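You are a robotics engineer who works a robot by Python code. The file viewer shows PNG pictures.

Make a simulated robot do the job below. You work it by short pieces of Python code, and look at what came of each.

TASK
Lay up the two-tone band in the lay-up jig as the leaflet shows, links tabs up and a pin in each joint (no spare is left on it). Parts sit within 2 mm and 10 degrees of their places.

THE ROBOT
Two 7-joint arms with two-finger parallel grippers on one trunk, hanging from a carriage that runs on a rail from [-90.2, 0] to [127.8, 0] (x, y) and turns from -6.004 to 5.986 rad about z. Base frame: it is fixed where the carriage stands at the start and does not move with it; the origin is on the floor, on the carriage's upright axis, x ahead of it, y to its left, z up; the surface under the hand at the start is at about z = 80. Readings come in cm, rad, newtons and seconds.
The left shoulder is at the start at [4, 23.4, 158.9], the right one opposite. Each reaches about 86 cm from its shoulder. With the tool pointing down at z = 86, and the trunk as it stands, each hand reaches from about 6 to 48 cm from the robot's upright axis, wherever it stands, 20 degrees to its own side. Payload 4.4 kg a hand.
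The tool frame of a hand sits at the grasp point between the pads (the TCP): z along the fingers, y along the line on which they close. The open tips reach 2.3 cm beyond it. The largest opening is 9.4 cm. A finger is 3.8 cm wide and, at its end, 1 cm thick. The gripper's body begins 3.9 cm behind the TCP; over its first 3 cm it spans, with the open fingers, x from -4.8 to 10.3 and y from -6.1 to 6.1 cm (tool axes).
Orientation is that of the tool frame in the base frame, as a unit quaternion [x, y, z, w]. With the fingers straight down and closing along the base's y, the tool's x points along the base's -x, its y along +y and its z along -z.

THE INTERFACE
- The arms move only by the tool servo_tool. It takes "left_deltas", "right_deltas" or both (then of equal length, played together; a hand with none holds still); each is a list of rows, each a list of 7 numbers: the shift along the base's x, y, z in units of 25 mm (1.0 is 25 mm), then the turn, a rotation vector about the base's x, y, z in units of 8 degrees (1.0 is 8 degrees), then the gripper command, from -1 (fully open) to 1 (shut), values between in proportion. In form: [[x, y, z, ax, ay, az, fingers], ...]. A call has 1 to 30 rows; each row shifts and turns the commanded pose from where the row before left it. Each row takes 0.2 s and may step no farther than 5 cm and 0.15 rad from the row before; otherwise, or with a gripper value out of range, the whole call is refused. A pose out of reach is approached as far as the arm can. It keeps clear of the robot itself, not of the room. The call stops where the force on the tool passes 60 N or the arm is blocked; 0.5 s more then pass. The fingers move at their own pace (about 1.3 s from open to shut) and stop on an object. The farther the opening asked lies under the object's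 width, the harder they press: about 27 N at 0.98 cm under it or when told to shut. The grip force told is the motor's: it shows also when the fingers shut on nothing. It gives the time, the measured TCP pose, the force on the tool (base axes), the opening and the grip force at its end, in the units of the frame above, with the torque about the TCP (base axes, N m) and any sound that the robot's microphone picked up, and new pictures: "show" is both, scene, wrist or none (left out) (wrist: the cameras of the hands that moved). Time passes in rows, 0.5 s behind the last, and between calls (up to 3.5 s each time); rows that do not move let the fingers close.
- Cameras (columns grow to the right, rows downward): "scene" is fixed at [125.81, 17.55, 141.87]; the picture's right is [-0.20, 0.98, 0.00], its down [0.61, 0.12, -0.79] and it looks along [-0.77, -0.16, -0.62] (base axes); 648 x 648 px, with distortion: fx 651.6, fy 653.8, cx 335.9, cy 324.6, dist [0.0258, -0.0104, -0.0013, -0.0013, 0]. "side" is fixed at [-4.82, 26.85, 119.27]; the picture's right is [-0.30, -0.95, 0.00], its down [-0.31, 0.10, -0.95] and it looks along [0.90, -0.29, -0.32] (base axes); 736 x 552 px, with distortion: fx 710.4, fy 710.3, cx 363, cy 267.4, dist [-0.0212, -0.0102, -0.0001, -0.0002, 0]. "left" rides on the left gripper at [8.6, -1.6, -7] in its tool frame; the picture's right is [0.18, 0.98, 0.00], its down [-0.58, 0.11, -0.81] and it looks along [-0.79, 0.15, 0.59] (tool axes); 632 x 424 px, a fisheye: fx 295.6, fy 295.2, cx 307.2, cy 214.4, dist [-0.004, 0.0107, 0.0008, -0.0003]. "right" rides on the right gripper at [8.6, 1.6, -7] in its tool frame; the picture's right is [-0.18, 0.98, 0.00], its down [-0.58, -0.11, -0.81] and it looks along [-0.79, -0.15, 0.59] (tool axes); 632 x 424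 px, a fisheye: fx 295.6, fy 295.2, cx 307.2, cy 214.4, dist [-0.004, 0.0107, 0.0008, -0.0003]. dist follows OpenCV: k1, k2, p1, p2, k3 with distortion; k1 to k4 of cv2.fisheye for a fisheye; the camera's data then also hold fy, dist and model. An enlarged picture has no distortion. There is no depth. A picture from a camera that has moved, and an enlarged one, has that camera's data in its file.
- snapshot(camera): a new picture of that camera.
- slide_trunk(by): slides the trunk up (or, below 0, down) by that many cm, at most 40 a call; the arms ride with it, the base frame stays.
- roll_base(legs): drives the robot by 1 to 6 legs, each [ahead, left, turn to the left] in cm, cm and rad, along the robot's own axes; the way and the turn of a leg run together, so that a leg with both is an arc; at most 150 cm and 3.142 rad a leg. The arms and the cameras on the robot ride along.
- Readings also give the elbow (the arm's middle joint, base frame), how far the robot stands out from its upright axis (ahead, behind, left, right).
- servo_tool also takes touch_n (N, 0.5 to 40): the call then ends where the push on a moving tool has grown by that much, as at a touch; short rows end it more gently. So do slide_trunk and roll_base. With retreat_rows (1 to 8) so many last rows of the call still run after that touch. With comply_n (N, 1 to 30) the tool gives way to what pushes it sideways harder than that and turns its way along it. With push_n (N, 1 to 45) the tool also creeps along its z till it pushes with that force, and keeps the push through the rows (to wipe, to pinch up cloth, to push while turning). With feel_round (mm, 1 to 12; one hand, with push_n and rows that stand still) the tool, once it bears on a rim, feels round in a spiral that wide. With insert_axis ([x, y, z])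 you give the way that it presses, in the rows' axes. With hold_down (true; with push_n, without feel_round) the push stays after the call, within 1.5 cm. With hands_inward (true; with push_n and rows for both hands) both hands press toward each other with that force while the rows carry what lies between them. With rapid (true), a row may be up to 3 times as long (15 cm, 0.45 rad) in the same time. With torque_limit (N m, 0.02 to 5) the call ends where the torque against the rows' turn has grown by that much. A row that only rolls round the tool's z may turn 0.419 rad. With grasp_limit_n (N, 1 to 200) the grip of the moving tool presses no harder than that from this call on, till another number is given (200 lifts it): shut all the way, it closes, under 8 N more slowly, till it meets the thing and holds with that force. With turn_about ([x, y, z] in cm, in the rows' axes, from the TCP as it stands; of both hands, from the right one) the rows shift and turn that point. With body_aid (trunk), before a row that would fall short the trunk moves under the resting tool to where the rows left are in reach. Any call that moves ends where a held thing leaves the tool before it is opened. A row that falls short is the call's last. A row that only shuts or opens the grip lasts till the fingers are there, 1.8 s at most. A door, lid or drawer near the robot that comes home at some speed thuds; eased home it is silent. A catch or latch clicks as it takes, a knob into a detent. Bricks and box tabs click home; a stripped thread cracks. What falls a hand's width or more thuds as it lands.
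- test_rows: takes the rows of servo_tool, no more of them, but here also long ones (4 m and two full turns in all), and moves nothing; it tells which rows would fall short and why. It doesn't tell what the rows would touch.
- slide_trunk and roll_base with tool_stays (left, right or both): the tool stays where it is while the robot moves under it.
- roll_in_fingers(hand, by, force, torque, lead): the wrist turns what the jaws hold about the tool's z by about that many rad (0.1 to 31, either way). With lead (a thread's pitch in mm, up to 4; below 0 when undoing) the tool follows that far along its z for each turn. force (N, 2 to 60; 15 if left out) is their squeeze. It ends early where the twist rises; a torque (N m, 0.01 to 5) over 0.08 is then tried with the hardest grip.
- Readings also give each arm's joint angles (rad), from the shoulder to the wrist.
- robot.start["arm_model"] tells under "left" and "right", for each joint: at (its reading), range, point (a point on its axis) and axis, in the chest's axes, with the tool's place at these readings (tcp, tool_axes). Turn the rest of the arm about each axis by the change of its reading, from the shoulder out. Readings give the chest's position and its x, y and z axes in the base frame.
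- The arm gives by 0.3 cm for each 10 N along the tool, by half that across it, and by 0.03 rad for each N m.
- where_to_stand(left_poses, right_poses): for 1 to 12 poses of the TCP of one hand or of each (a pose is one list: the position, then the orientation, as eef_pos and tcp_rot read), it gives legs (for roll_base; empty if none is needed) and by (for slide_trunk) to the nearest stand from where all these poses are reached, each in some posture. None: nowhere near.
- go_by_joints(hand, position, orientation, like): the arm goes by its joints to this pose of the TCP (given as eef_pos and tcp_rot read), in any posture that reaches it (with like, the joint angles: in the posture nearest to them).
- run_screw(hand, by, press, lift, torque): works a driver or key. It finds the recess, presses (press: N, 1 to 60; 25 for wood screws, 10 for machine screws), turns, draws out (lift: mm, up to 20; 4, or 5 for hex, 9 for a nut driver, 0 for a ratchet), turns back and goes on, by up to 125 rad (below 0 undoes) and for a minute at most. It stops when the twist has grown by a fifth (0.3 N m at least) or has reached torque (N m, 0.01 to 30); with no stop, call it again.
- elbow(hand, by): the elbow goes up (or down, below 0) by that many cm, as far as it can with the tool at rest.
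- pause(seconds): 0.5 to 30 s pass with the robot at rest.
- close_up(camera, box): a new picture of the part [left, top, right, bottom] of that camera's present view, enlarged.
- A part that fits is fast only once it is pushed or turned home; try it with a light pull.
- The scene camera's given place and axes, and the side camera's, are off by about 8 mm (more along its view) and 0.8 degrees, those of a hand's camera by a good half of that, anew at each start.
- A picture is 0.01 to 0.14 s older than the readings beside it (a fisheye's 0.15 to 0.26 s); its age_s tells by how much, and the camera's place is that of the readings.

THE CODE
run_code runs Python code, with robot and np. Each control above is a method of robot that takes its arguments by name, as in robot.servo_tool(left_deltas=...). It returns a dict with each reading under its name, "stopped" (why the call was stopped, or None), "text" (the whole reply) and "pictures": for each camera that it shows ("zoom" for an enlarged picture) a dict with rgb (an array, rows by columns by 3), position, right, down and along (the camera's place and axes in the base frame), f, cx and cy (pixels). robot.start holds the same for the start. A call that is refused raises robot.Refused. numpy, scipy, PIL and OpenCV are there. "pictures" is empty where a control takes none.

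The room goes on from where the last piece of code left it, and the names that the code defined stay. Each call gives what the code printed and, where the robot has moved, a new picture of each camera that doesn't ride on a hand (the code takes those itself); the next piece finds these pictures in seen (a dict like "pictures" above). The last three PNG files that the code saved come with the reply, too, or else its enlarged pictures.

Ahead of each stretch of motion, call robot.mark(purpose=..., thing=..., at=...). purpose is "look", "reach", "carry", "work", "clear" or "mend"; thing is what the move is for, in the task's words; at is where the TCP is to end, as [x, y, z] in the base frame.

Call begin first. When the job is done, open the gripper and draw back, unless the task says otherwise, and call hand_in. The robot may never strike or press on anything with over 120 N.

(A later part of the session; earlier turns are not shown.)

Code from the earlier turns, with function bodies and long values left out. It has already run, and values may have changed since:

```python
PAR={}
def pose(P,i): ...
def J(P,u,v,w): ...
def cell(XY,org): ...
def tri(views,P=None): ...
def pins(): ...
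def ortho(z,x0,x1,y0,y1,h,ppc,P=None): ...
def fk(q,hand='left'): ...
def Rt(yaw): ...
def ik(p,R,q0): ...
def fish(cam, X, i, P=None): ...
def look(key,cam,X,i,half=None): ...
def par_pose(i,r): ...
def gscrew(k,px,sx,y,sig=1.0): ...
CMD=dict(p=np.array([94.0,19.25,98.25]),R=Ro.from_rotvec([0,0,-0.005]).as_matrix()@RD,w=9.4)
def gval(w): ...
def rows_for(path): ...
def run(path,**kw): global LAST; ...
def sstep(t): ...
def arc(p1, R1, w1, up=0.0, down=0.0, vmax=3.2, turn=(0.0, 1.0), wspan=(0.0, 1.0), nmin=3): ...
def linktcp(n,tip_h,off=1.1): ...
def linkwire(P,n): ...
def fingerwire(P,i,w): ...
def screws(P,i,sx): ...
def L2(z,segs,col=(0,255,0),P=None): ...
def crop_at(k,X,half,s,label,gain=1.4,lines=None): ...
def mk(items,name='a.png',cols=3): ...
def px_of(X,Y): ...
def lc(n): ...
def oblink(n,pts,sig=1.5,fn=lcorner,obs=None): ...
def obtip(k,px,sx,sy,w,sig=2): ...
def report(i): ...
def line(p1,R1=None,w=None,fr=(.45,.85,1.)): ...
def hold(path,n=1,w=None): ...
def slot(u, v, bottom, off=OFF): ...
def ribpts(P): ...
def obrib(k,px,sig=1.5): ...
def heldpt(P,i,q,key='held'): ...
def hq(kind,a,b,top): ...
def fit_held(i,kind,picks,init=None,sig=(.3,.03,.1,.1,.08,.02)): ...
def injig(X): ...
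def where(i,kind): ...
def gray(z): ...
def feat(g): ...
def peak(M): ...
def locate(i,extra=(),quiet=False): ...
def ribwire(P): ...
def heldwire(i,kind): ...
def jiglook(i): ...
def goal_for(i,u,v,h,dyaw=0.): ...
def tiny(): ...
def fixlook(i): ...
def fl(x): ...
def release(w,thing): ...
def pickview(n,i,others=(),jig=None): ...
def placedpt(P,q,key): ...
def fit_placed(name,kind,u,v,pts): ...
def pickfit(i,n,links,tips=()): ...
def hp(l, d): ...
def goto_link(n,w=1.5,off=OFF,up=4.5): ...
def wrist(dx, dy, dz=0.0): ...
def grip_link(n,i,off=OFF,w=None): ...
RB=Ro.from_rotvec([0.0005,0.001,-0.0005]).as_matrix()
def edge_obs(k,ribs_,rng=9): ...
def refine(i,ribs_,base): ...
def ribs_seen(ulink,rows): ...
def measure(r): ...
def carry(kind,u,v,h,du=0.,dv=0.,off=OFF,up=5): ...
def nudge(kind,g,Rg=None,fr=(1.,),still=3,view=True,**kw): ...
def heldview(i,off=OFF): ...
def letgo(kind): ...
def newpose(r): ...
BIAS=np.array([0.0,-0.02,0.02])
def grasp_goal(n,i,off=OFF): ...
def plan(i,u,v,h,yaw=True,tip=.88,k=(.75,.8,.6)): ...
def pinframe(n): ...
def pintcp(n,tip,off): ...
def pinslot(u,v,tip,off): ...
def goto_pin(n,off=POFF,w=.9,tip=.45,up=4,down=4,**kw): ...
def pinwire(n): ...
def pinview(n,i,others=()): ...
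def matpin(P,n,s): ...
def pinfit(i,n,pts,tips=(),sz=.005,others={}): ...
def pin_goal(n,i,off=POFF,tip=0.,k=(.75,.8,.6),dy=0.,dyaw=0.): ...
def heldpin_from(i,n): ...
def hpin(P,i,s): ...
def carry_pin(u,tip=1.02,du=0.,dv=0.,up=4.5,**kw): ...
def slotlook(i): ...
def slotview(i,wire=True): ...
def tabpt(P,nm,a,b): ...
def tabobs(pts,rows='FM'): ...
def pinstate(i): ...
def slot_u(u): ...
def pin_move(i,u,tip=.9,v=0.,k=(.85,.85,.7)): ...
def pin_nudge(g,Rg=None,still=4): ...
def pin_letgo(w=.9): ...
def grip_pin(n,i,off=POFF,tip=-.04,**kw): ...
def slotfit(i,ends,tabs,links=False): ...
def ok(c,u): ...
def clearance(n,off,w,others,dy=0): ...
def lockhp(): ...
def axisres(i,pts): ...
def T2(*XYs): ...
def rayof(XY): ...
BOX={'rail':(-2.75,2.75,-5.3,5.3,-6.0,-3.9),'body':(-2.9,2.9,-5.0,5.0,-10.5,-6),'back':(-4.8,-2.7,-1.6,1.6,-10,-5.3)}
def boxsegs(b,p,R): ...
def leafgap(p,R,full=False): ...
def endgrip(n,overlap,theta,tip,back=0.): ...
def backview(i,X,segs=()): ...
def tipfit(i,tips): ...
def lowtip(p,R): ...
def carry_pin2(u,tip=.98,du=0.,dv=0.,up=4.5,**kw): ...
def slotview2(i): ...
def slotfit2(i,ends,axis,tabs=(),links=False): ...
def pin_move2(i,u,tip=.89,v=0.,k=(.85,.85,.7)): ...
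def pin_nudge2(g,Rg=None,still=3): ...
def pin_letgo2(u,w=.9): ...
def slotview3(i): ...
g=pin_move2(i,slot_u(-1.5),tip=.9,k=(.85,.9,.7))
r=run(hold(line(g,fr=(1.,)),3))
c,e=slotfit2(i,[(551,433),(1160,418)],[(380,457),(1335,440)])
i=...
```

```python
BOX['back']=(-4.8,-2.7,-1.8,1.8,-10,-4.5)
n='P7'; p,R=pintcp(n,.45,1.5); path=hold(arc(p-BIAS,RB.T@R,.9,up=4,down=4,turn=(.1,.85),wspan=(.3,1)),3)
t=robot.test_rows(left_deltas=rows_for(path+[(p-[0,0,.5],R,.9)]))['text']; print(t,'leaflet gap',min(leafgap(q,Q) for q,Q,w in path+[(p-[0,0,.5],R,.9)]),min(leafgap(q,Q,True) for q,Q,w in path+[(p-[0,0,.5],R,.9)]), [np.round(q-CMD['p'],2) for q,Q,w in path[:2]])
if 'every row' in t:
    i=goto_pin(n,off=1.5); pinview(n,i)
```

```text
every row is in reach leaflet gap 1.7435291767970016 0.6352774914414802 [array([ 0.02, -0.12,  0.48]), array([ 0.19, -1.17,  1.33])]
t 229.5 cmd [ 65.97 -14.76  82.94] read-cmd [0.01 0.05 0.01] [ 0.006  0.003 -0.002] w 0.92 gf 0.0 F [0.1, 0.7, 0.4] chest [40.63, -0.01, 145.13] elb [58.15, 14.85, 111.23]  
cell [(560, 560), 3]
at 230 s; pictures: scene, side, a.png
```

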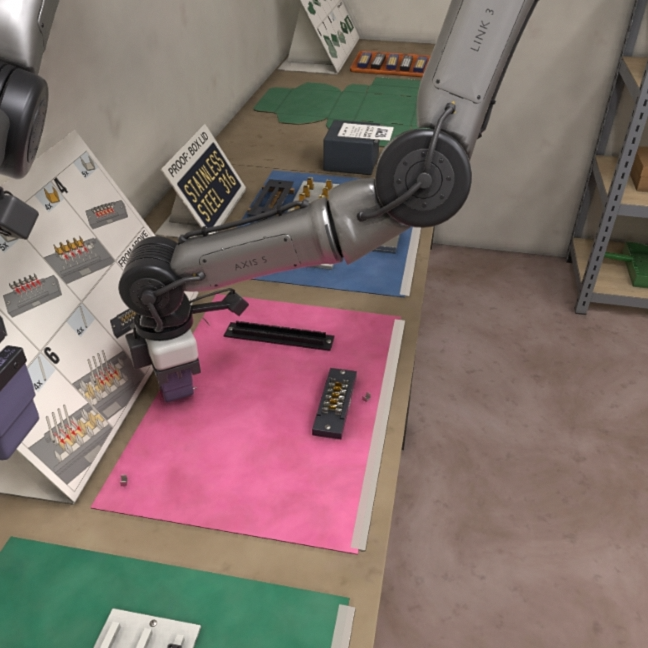

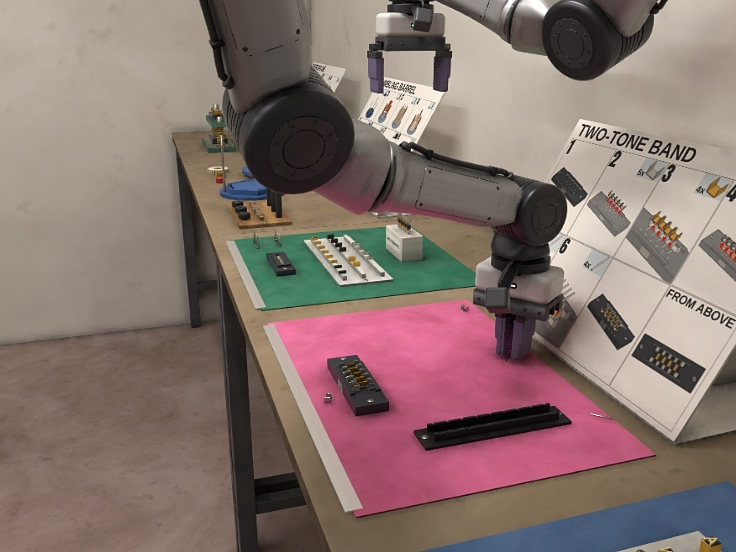

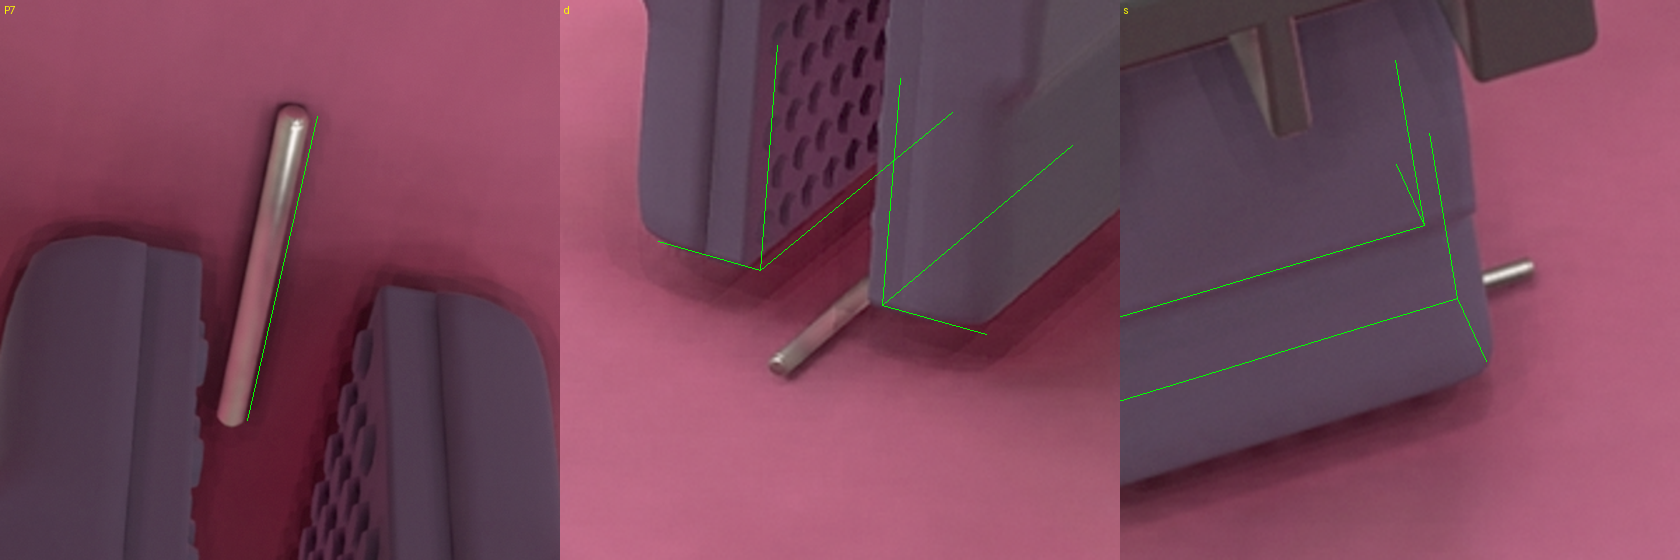

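```python
pinfit(i,n,[(293,112),(231,418),(776,366),(1533,267)],[((744,264),1,1),((869,299),1,-1)])
r=grip_pin(n,i,off=1.5,tip=-.01); i=newpose(r); pinview(n,i)
```

```text
pin/l117 0.4; pin/d117 0.2; pin/s117 0.6; tip/d117 0.4
pose [ 66.07   -14.6902  82.9737] minus cmd [0.0971 0.0653 0.0378] rot [ 0.0062  0.0026 -0.0022] tip over mat 0.468
sd [0.0276 0.0197 0.0233]
mP7 [ 65.0714 -13.5643   2.2211  -0.0006  -0.0008] in tool [[0.325, -0.122, 2.679], [2.645, -0.143, 2.694]]
final approach [-0.0662 -0.051  -0.4707]
t 230.9 cmd [ 65.91 -14.81  82.47] read-cmd [ 0.14 -0.05  0.11] [ 0.001  0.003 -0.002] w 0.06 gf 26.7 F [-0.7, -1.4, 2.6] chest [40.62, -0.02, 145.15] elb [58.78, 14.32, 111.57]  
mean F [0.07, 0.68, 2.94]
cell [(560, 560), 3]
at 231 s; pictures: scene, side, a.png
```

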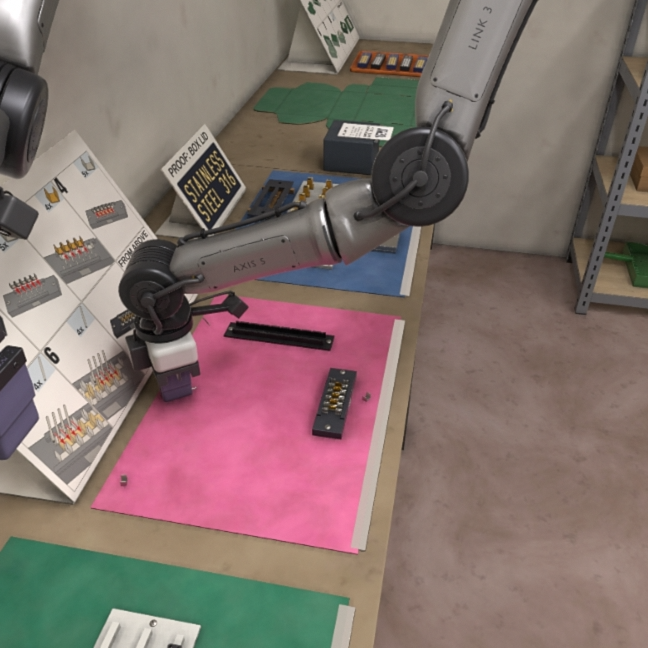

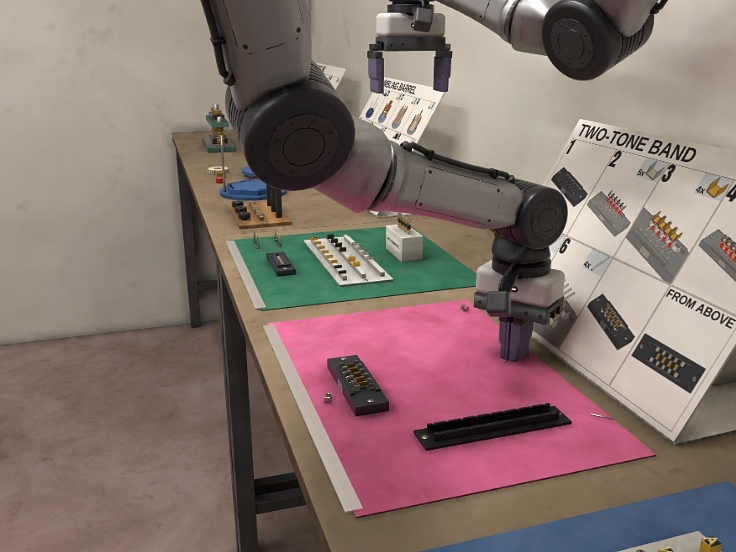

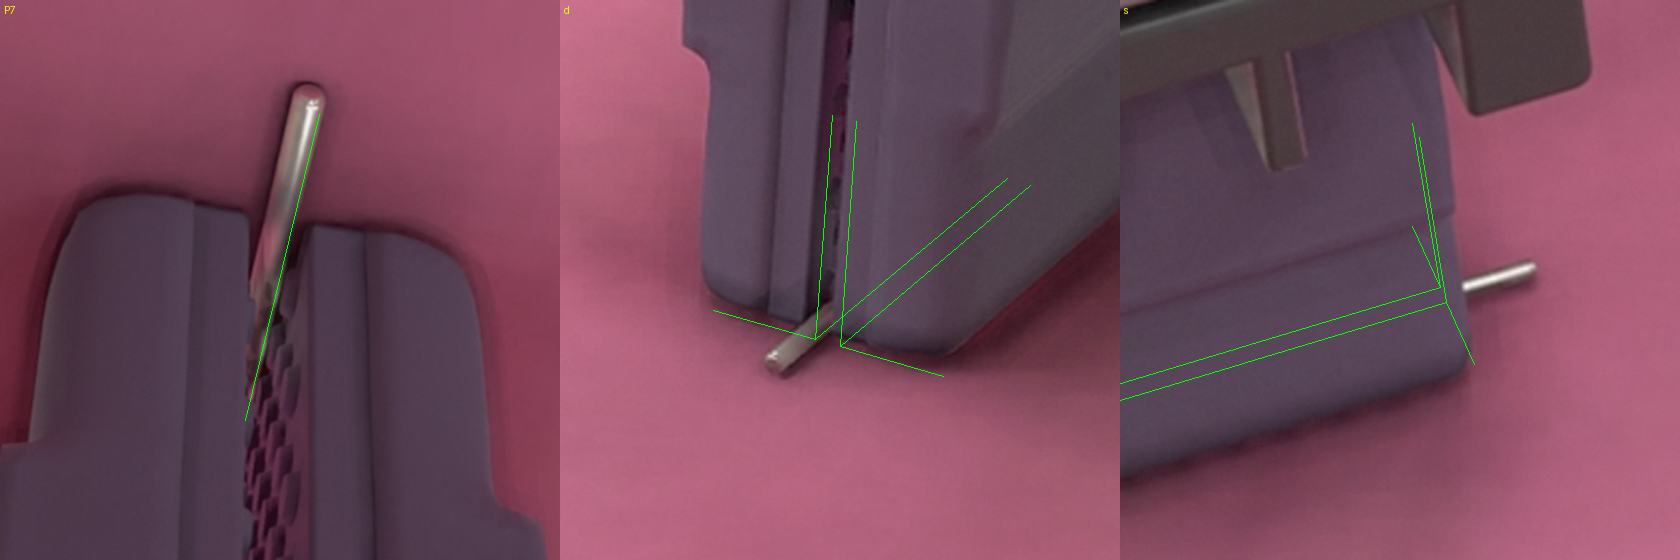

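```python
pinfit(i,n,[(309,92),(772,364),(1535,268)],[((806,322),1,1),((833,330),1,-1)])
print(heldpin_from(i,n))
p,R=pinslot(slot_u(-2.1),0,.96,PAR['hp'][0]); path=arc(p,R,0,up=4.5,down=3.5,turn=(.1,.85)); gap=min(leafgap(q,Q) for q,Q,w in path); print('gap',gap)
if gap>1:
    i=carry_pin(slot_u(-2.1),tip=.97,du=-.12,dv=.1); slotview(i,False)
```

```text
pin/l118 0.1; pin/d118 0.2; pin/s118 0.5; tip/d118 0.5
pose [ 66.0203 -14.8047  82.5811] minus cmd [0.1136 0.0018 0.1159] rot [ 0.0017  0.0028 -0.002 ] tip over mat 0.075
sd [0.0303 0.0206 0.0263]
mP7 [ 65.0795 -13.5507   2.2042   0.0001   0.0001] in tool [[0.403, -0.011, 2.286], [2.723, 0.008, 2.29]]
[ 1.5631 -0.0017  2.2882]
gap 2.054055531182837
t 233.7 cmd [61.62  5.13 84.64] read-cmd [-0.09 -0.03 -0.  ] [0.005 0.002 0.005] w 0.05 gf 26.7 F [0.2, -0.4, 0.4] chest [40.63, -0.01, 145.19] elb [60.74, 35.31, 113.41]  
cell [(840, 840), 2]
at 234 s; pictures: scene, side, a.png
```

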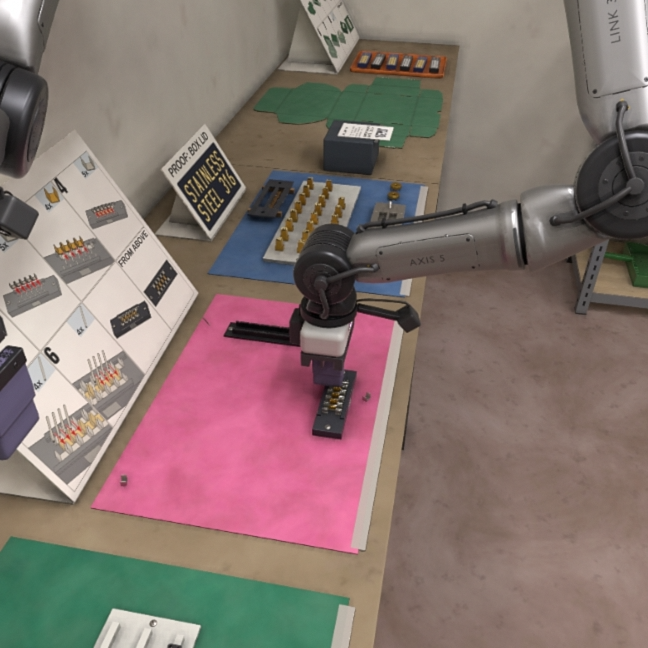

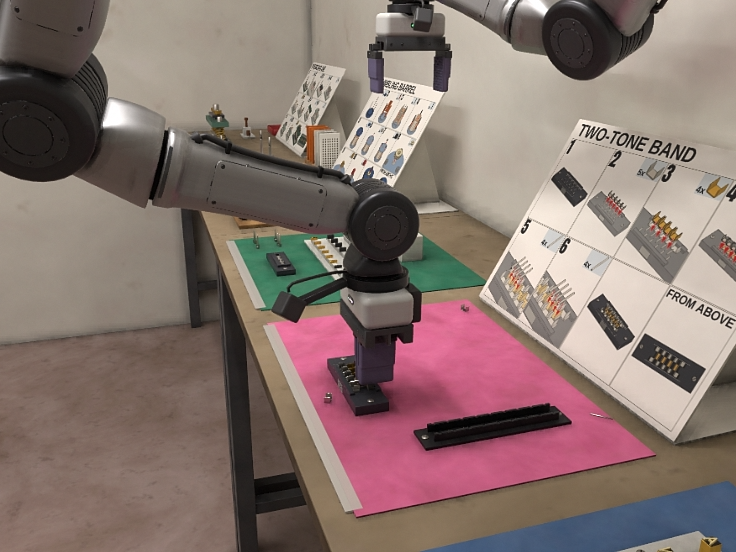

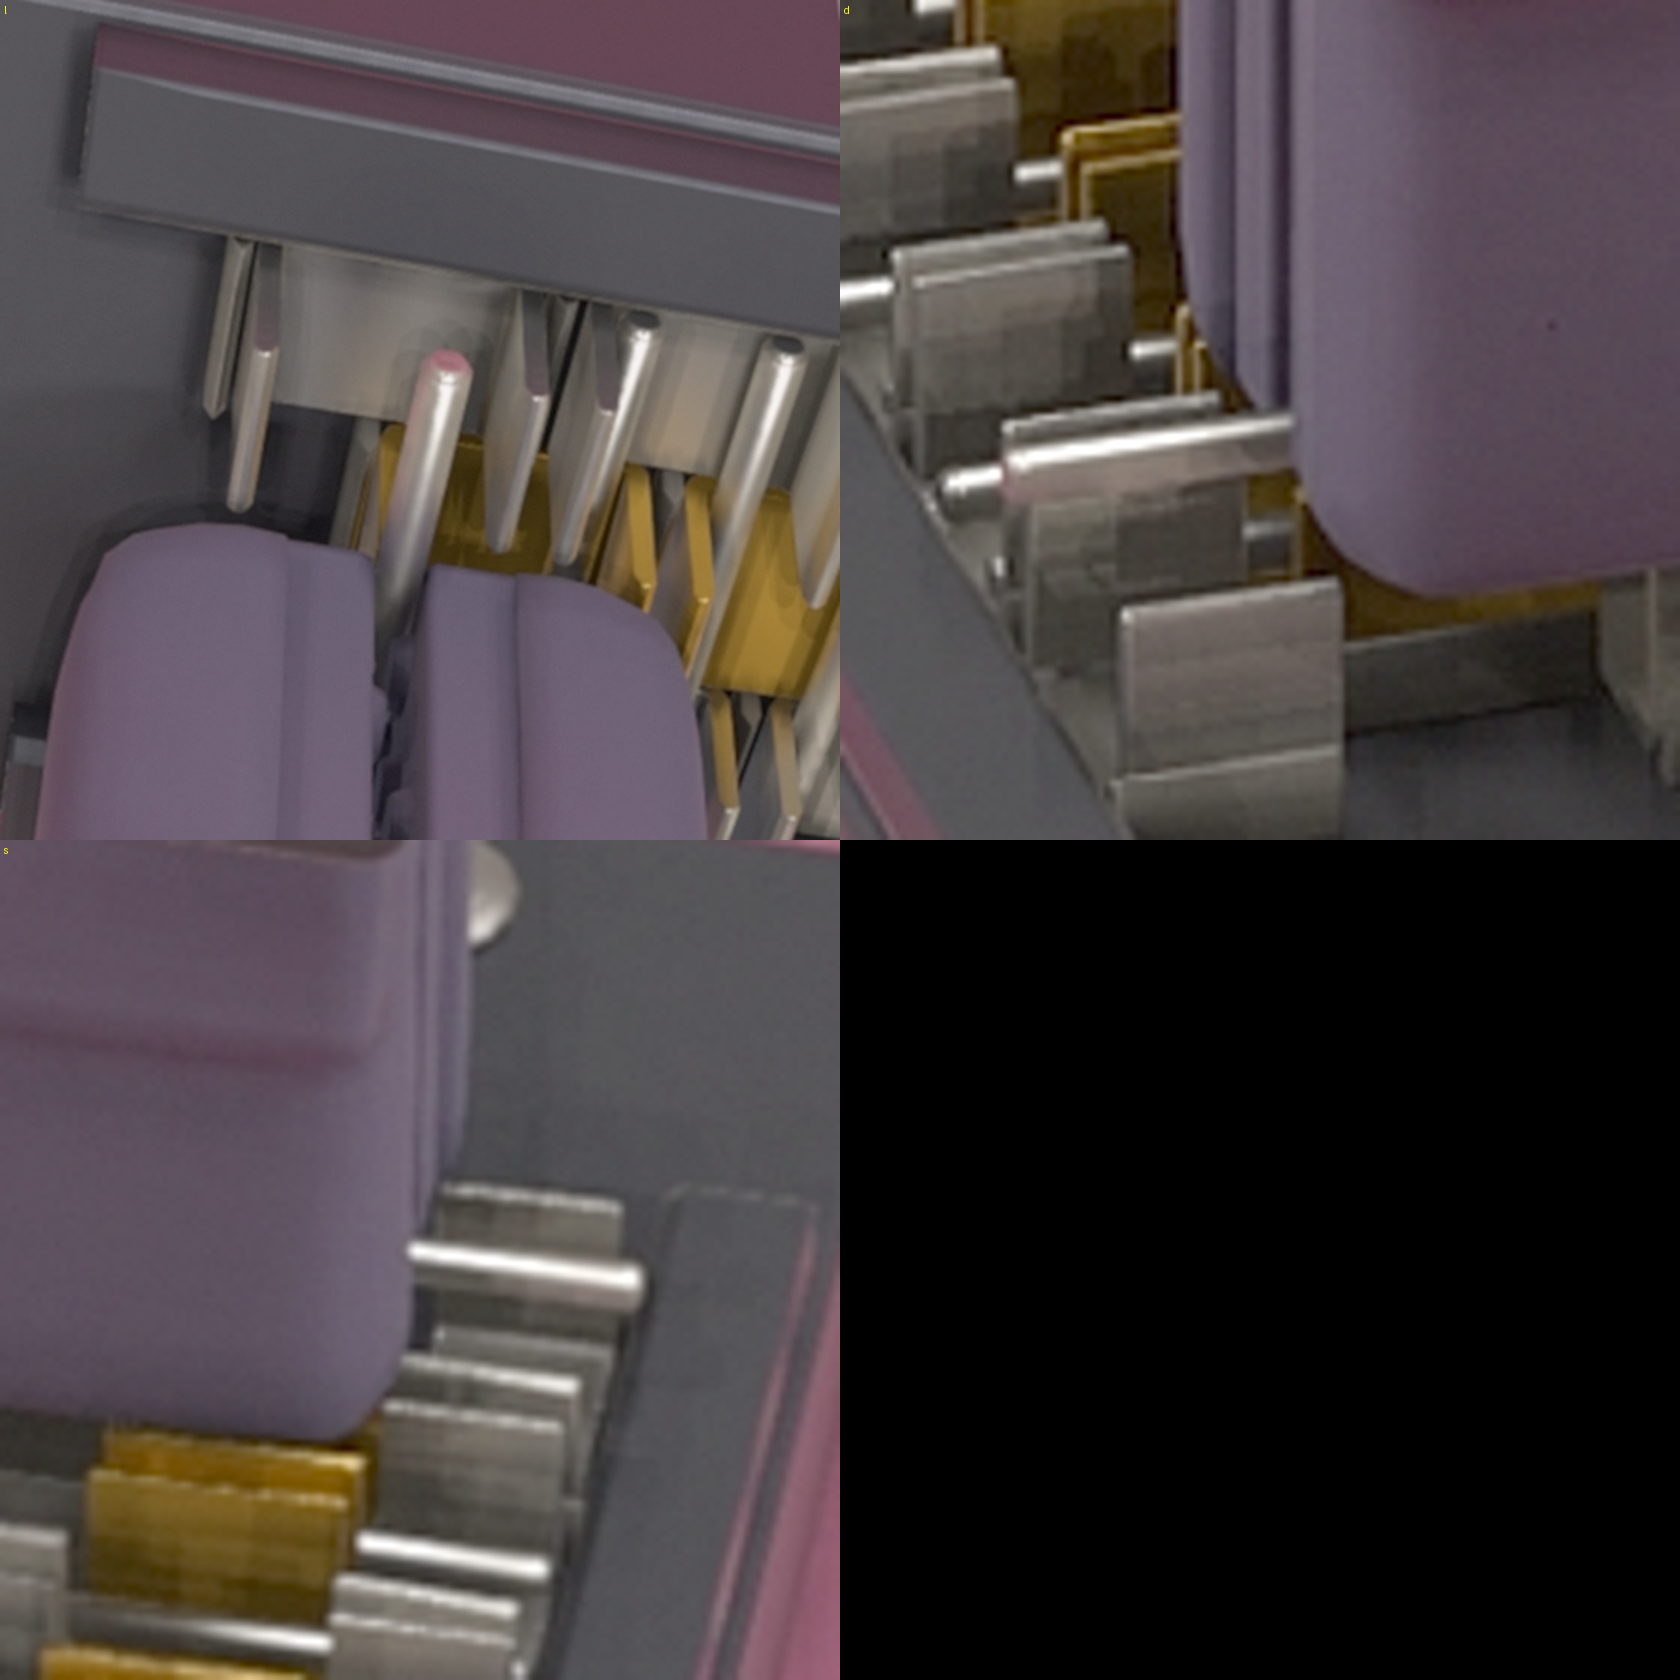

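```python
c,e=slotfit(i,[(449,361),(1007,481),(643,1288)],[(265,349,'F',1),(239,509,'F',-1),(537,397,'F',1),(497,550,'F',-1),(607,411,'F',1),(563,562,'F',-1),(646,585,'M',1),(703,601,'M',1),(816,604,'F',-1)]); print(slot_u(-2.1)); tiny()
```

```text
tab/l119 0.9; pin/l119 0.9; pin/d119 0.3; pin/s119 0.3
pose [61.5683  5.1843 84.6156] minus cmd [-0.0469  0.0538 -0.0265] rot [0.0049 0.0017 0.0034] tip over mat 2.110
hp [ 1.5547  0.0009  2.2839  0.0003 -0.0009] sd pose [0.0091 0.0189 0.026 ]
pin centre [-2.273  0.175  0.946] ends [-2.268 -0.985  0.94 ] [-2.277  1.335  0.952] tip h 0.924
-2.0986052494270067
at 234 s; pictures: a.png
```

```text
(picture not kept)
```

```python
g=pin_move2(i,slot_u(-2.1),tip=.92,k=(.8,.8,.7)); i=pin_nudge(g)
```

```text
move [ 0.1448 -0.1486 -0.0034]
t 234.8 cmd [61.76  4.98 84.64] read-cmd [ 0.07 -0.07 -0.03] [0.005 0.002 0.005] w 0.05 gf 26.9 F [-0.3, 0.1, -0.2] chest [40.63, -0.01, 145.19] elb [60.74, 35.15, 113.51]  
cell [(840, 840), 2]
at 235 s; pictures: scene, side, a.png
```

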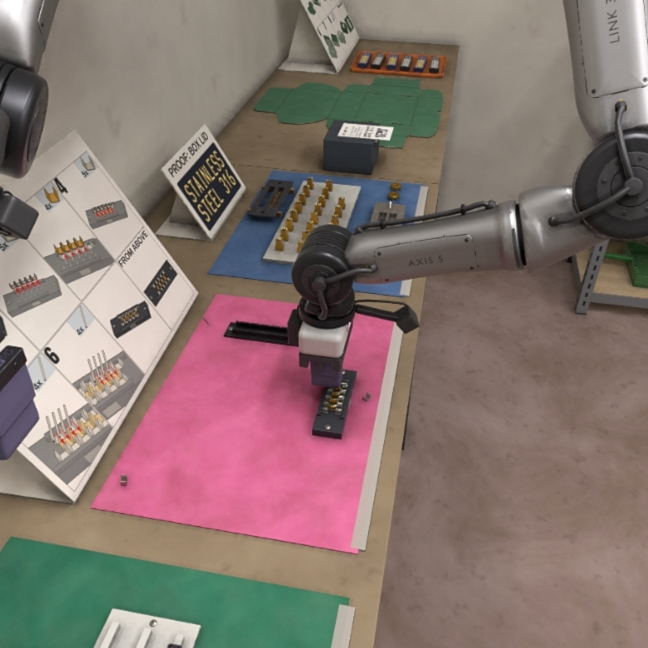

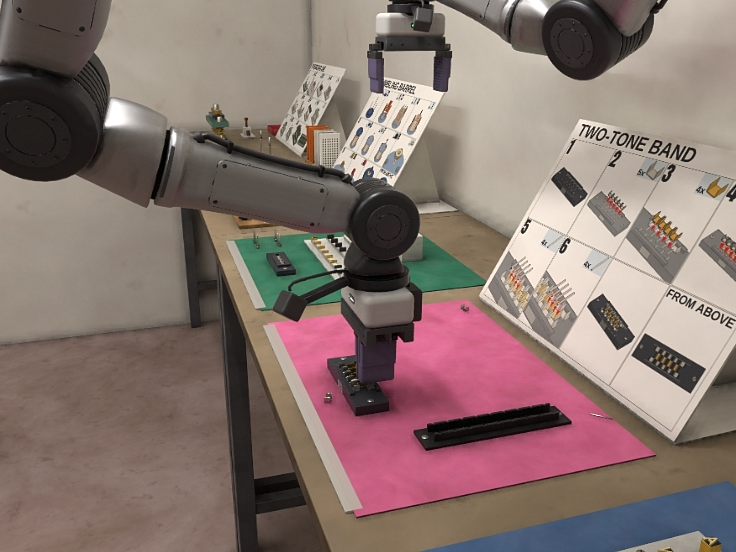

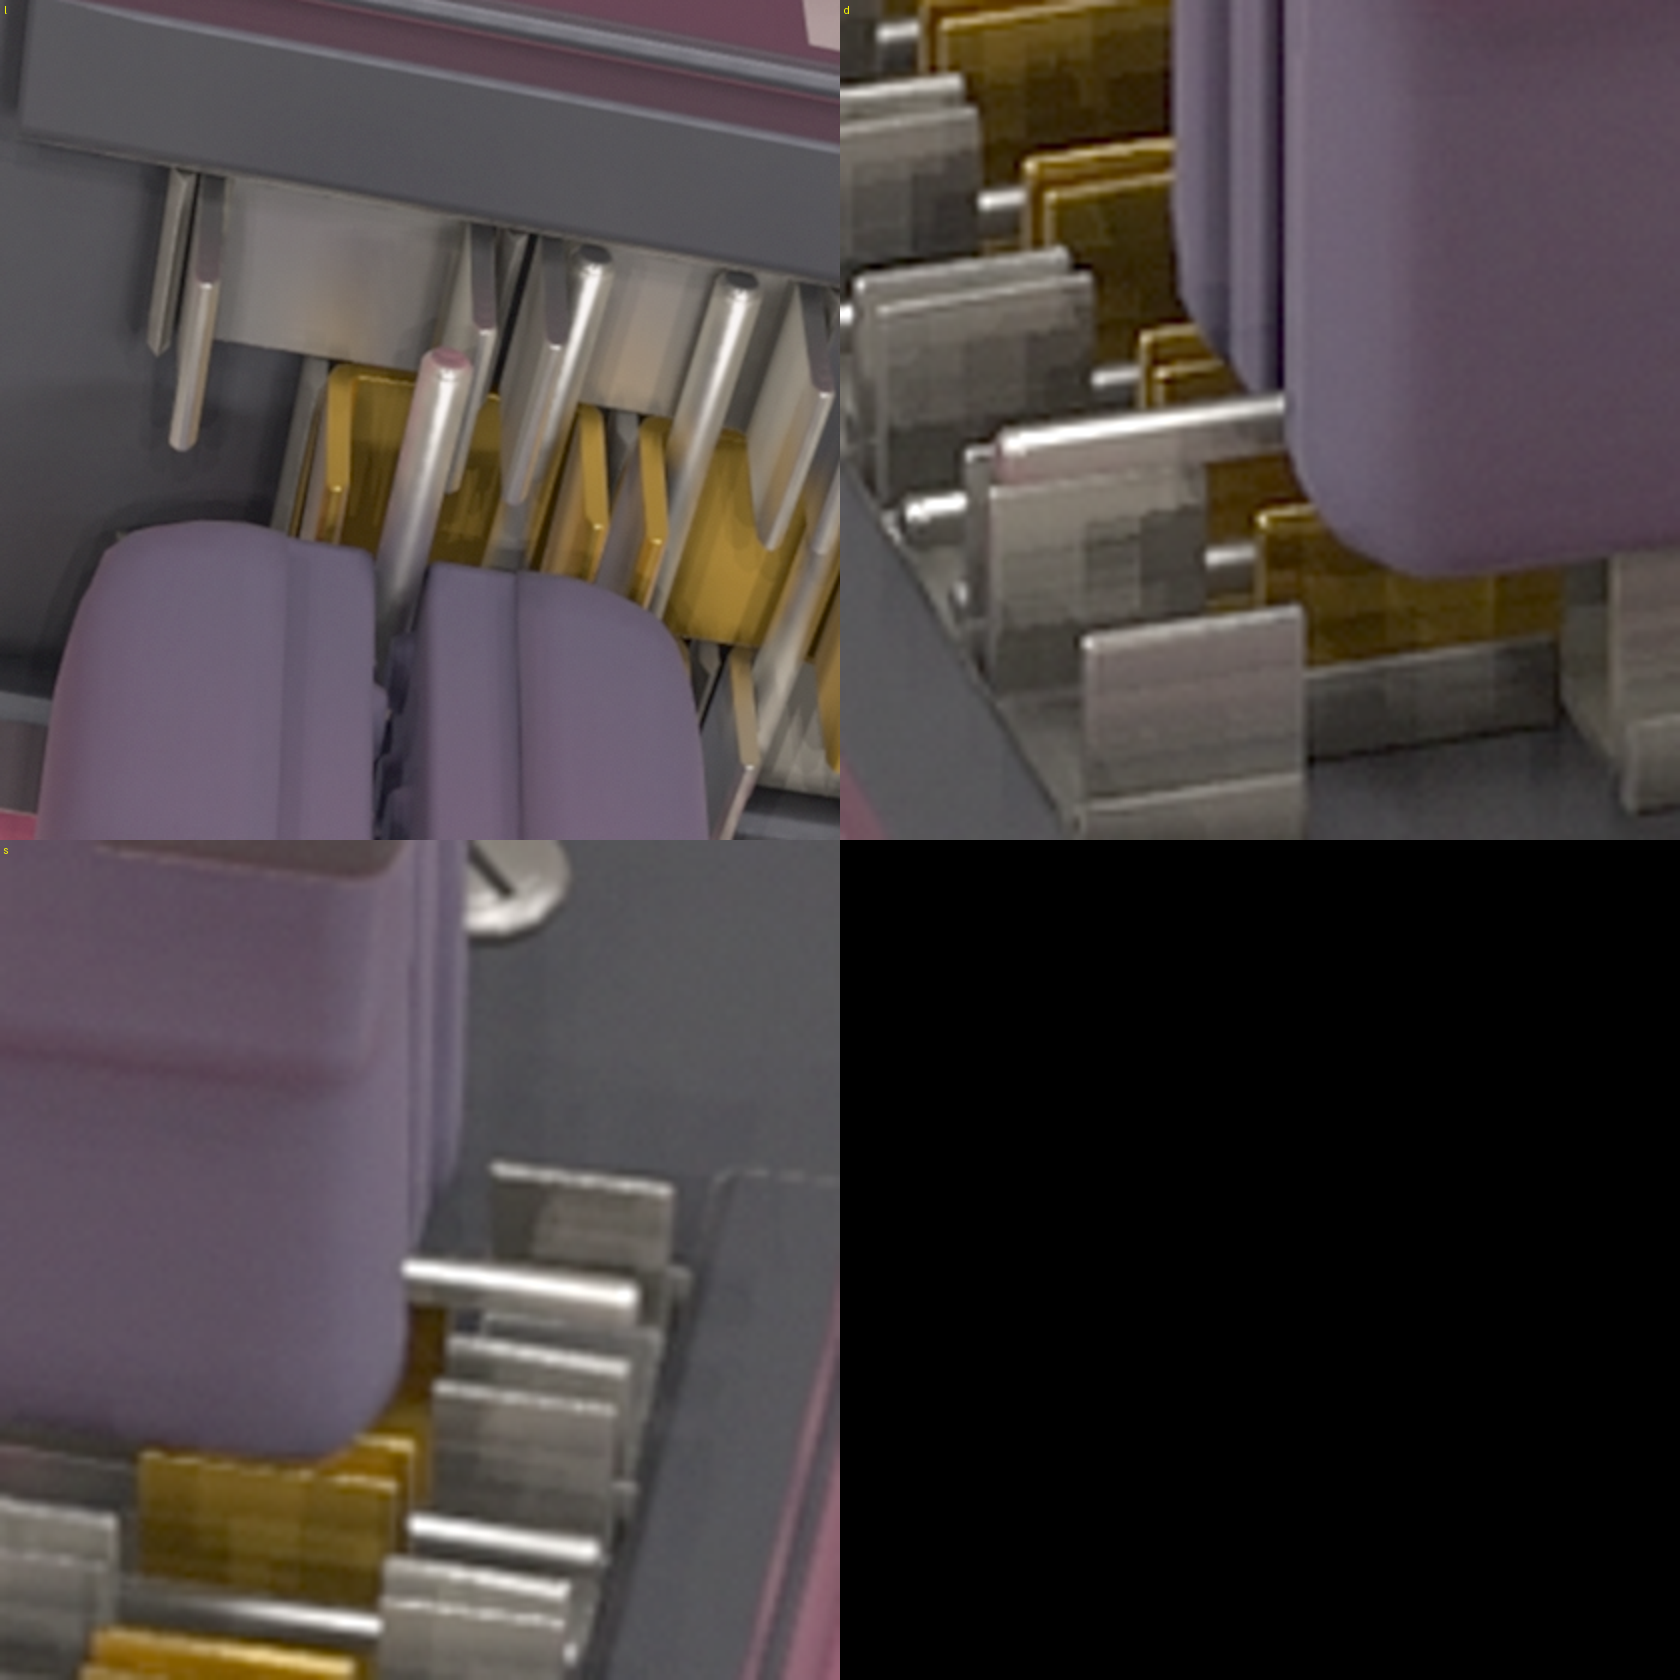

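```python
lockhp(); c,e=slotfit(i,[(449,359),(1000,454),(638,1304)],[(207,282,'F',1),(182,447,'F',-1),(484,330,'F',1),(555,346,'F',1),(514,502,'F',-1),(334,491,'M',1),(597,527,'M',1),(654,543,'M',1),(823,395,'F',1),(769,546,'F',-1)])
if ok(c,-2.1): i=pin_letgo()
else: tiny()
```

```text
tab/l120 0.9; pin/l120 0.4; pin/d120 0.1; pin/s120 0.4
pose [61.8019  5.005  84.6486] minus cmd [0.042  0.0231 0.0099] rot [0.0049 0.0016 0.0028] tip over mat 2.143
hp [ 1.5596  0.0033  2.2837  0.0013 -0.0012] sd pose [0.0081 0.0101 0.0132]
pin centre [-2.035  0.001  0.98 ] ends [-2.033 -1.159  0.973] [-2.038  1.161  0.986] tip h 0.957
t 235.6 cmd [61.76  4.98 84.64] read-cmd [ 0.07 -0.07 -0.03] [0.005 0.002 0.005] w 0.88 gf 0.1 F [0.7, 0.1, 0.3] chest [40.63, -0.01, 145.19] elb [60.74, 35.15, 113.51]  
cell [(840, 840), 2]
at 236 s; pictures: scene, side, a.png
```

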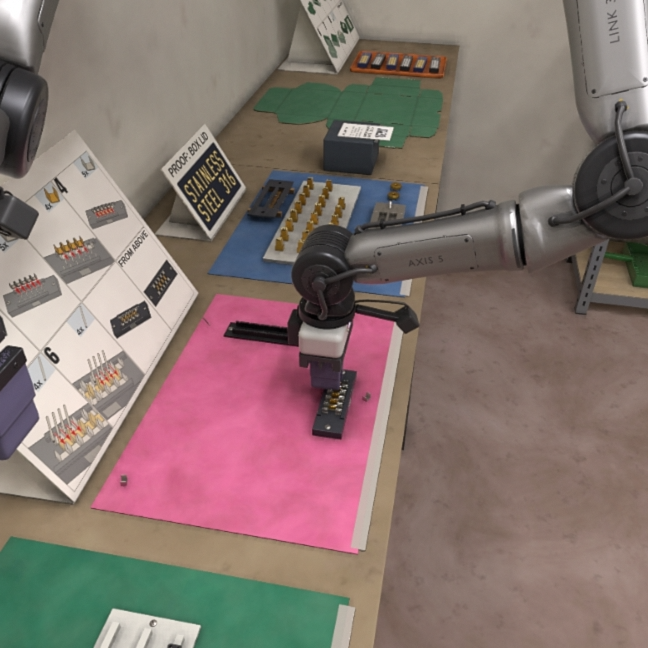

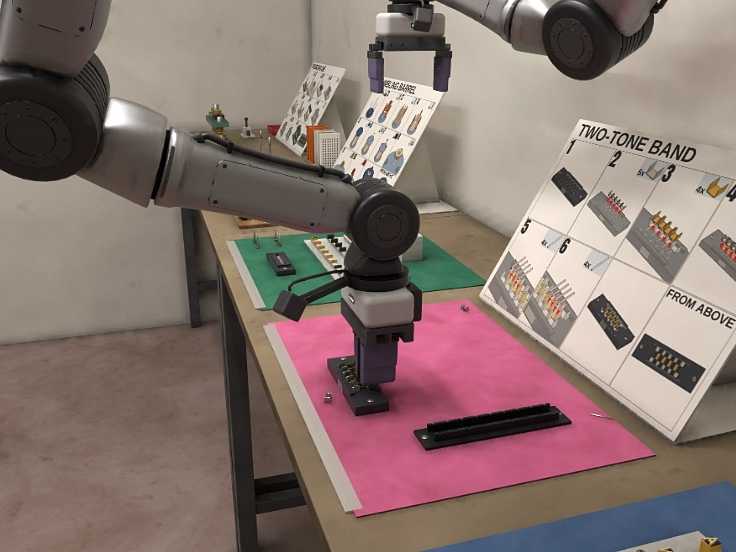

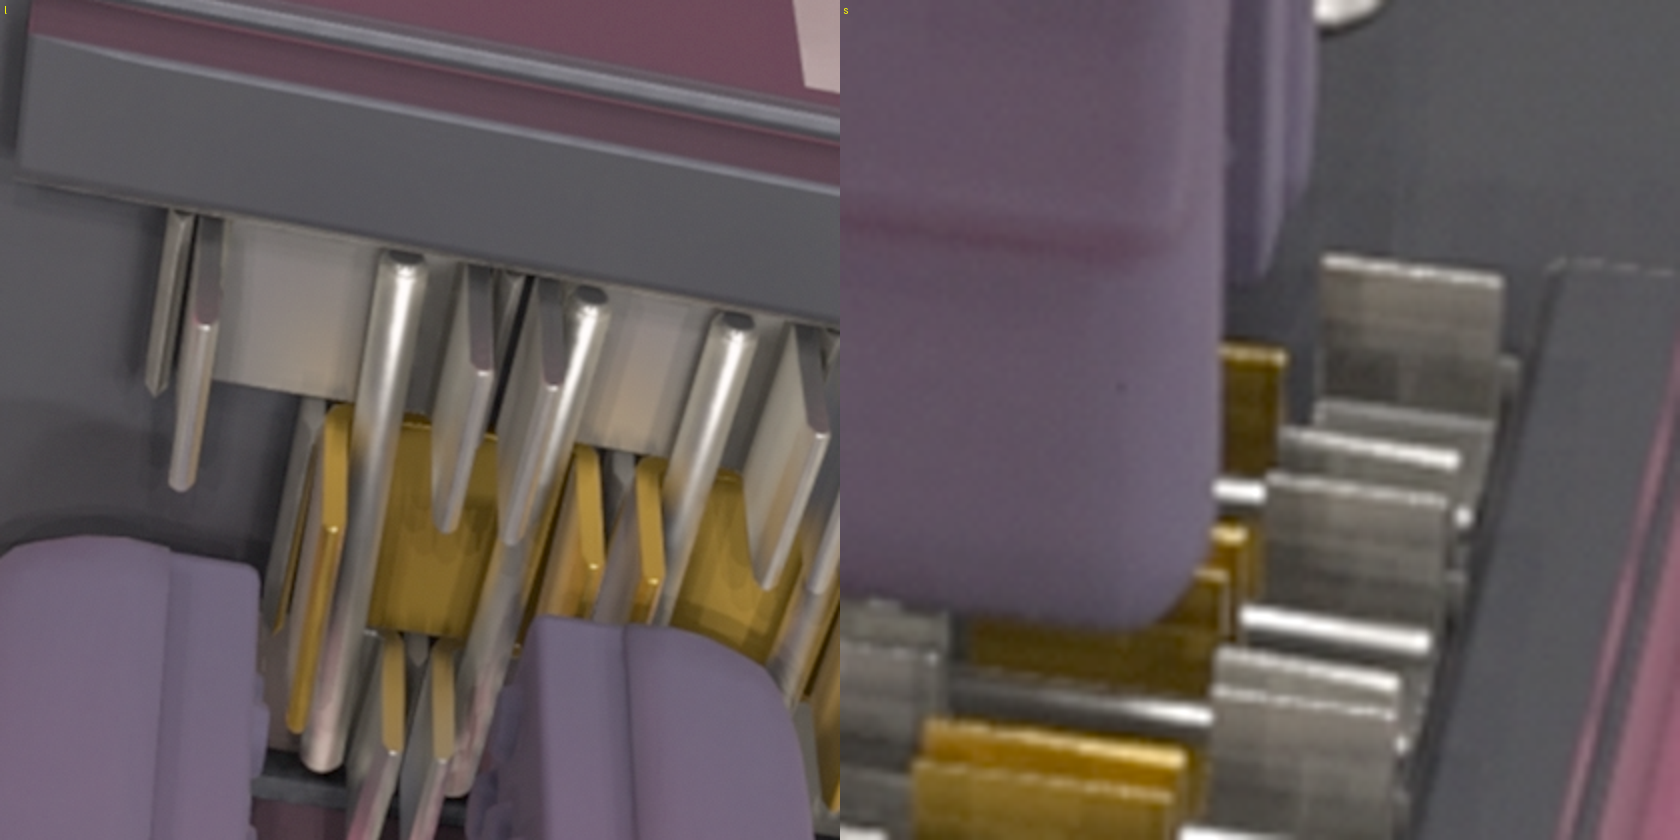

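```python
goal=np.array([65.6,7.5,98.])
path=hold(arc(goal,CMD['R'],9.4,up=6,wspan=(.25,1)),5)
t=robot.test_rows(left_deltas=rows_for(path))['text']; print(t,len(path))
if 'every row' in t:
    robot.mark(purpose="clear",thing="band in the jig",at=fl(goal))
    r=run(path); i=newpose(r); X=J(PAR,0,0,.3); look('lF','left',X,i,52); look('dF','side',X,i); look('sF','scene',X,i)
    mk([crop_at('lF',X,210,4,'l',1.3)],cols=1)
```

```text
every row is in reach 12
t 238.1 cmd [65.6  7.5 98. ] read-cmd [ 0.12 -0.15  0.05] [-0.002 -0.005 -0.   ] w 9.4 gf 0.0 F [-0.1, -0.3, -0.2] chest [40.55, -0.06, 145.12] elb [64.85, 39.72, 118.16]  
cell [(1680, 1680), 1]
at 238 s; pictures: scene, side, a.png
```

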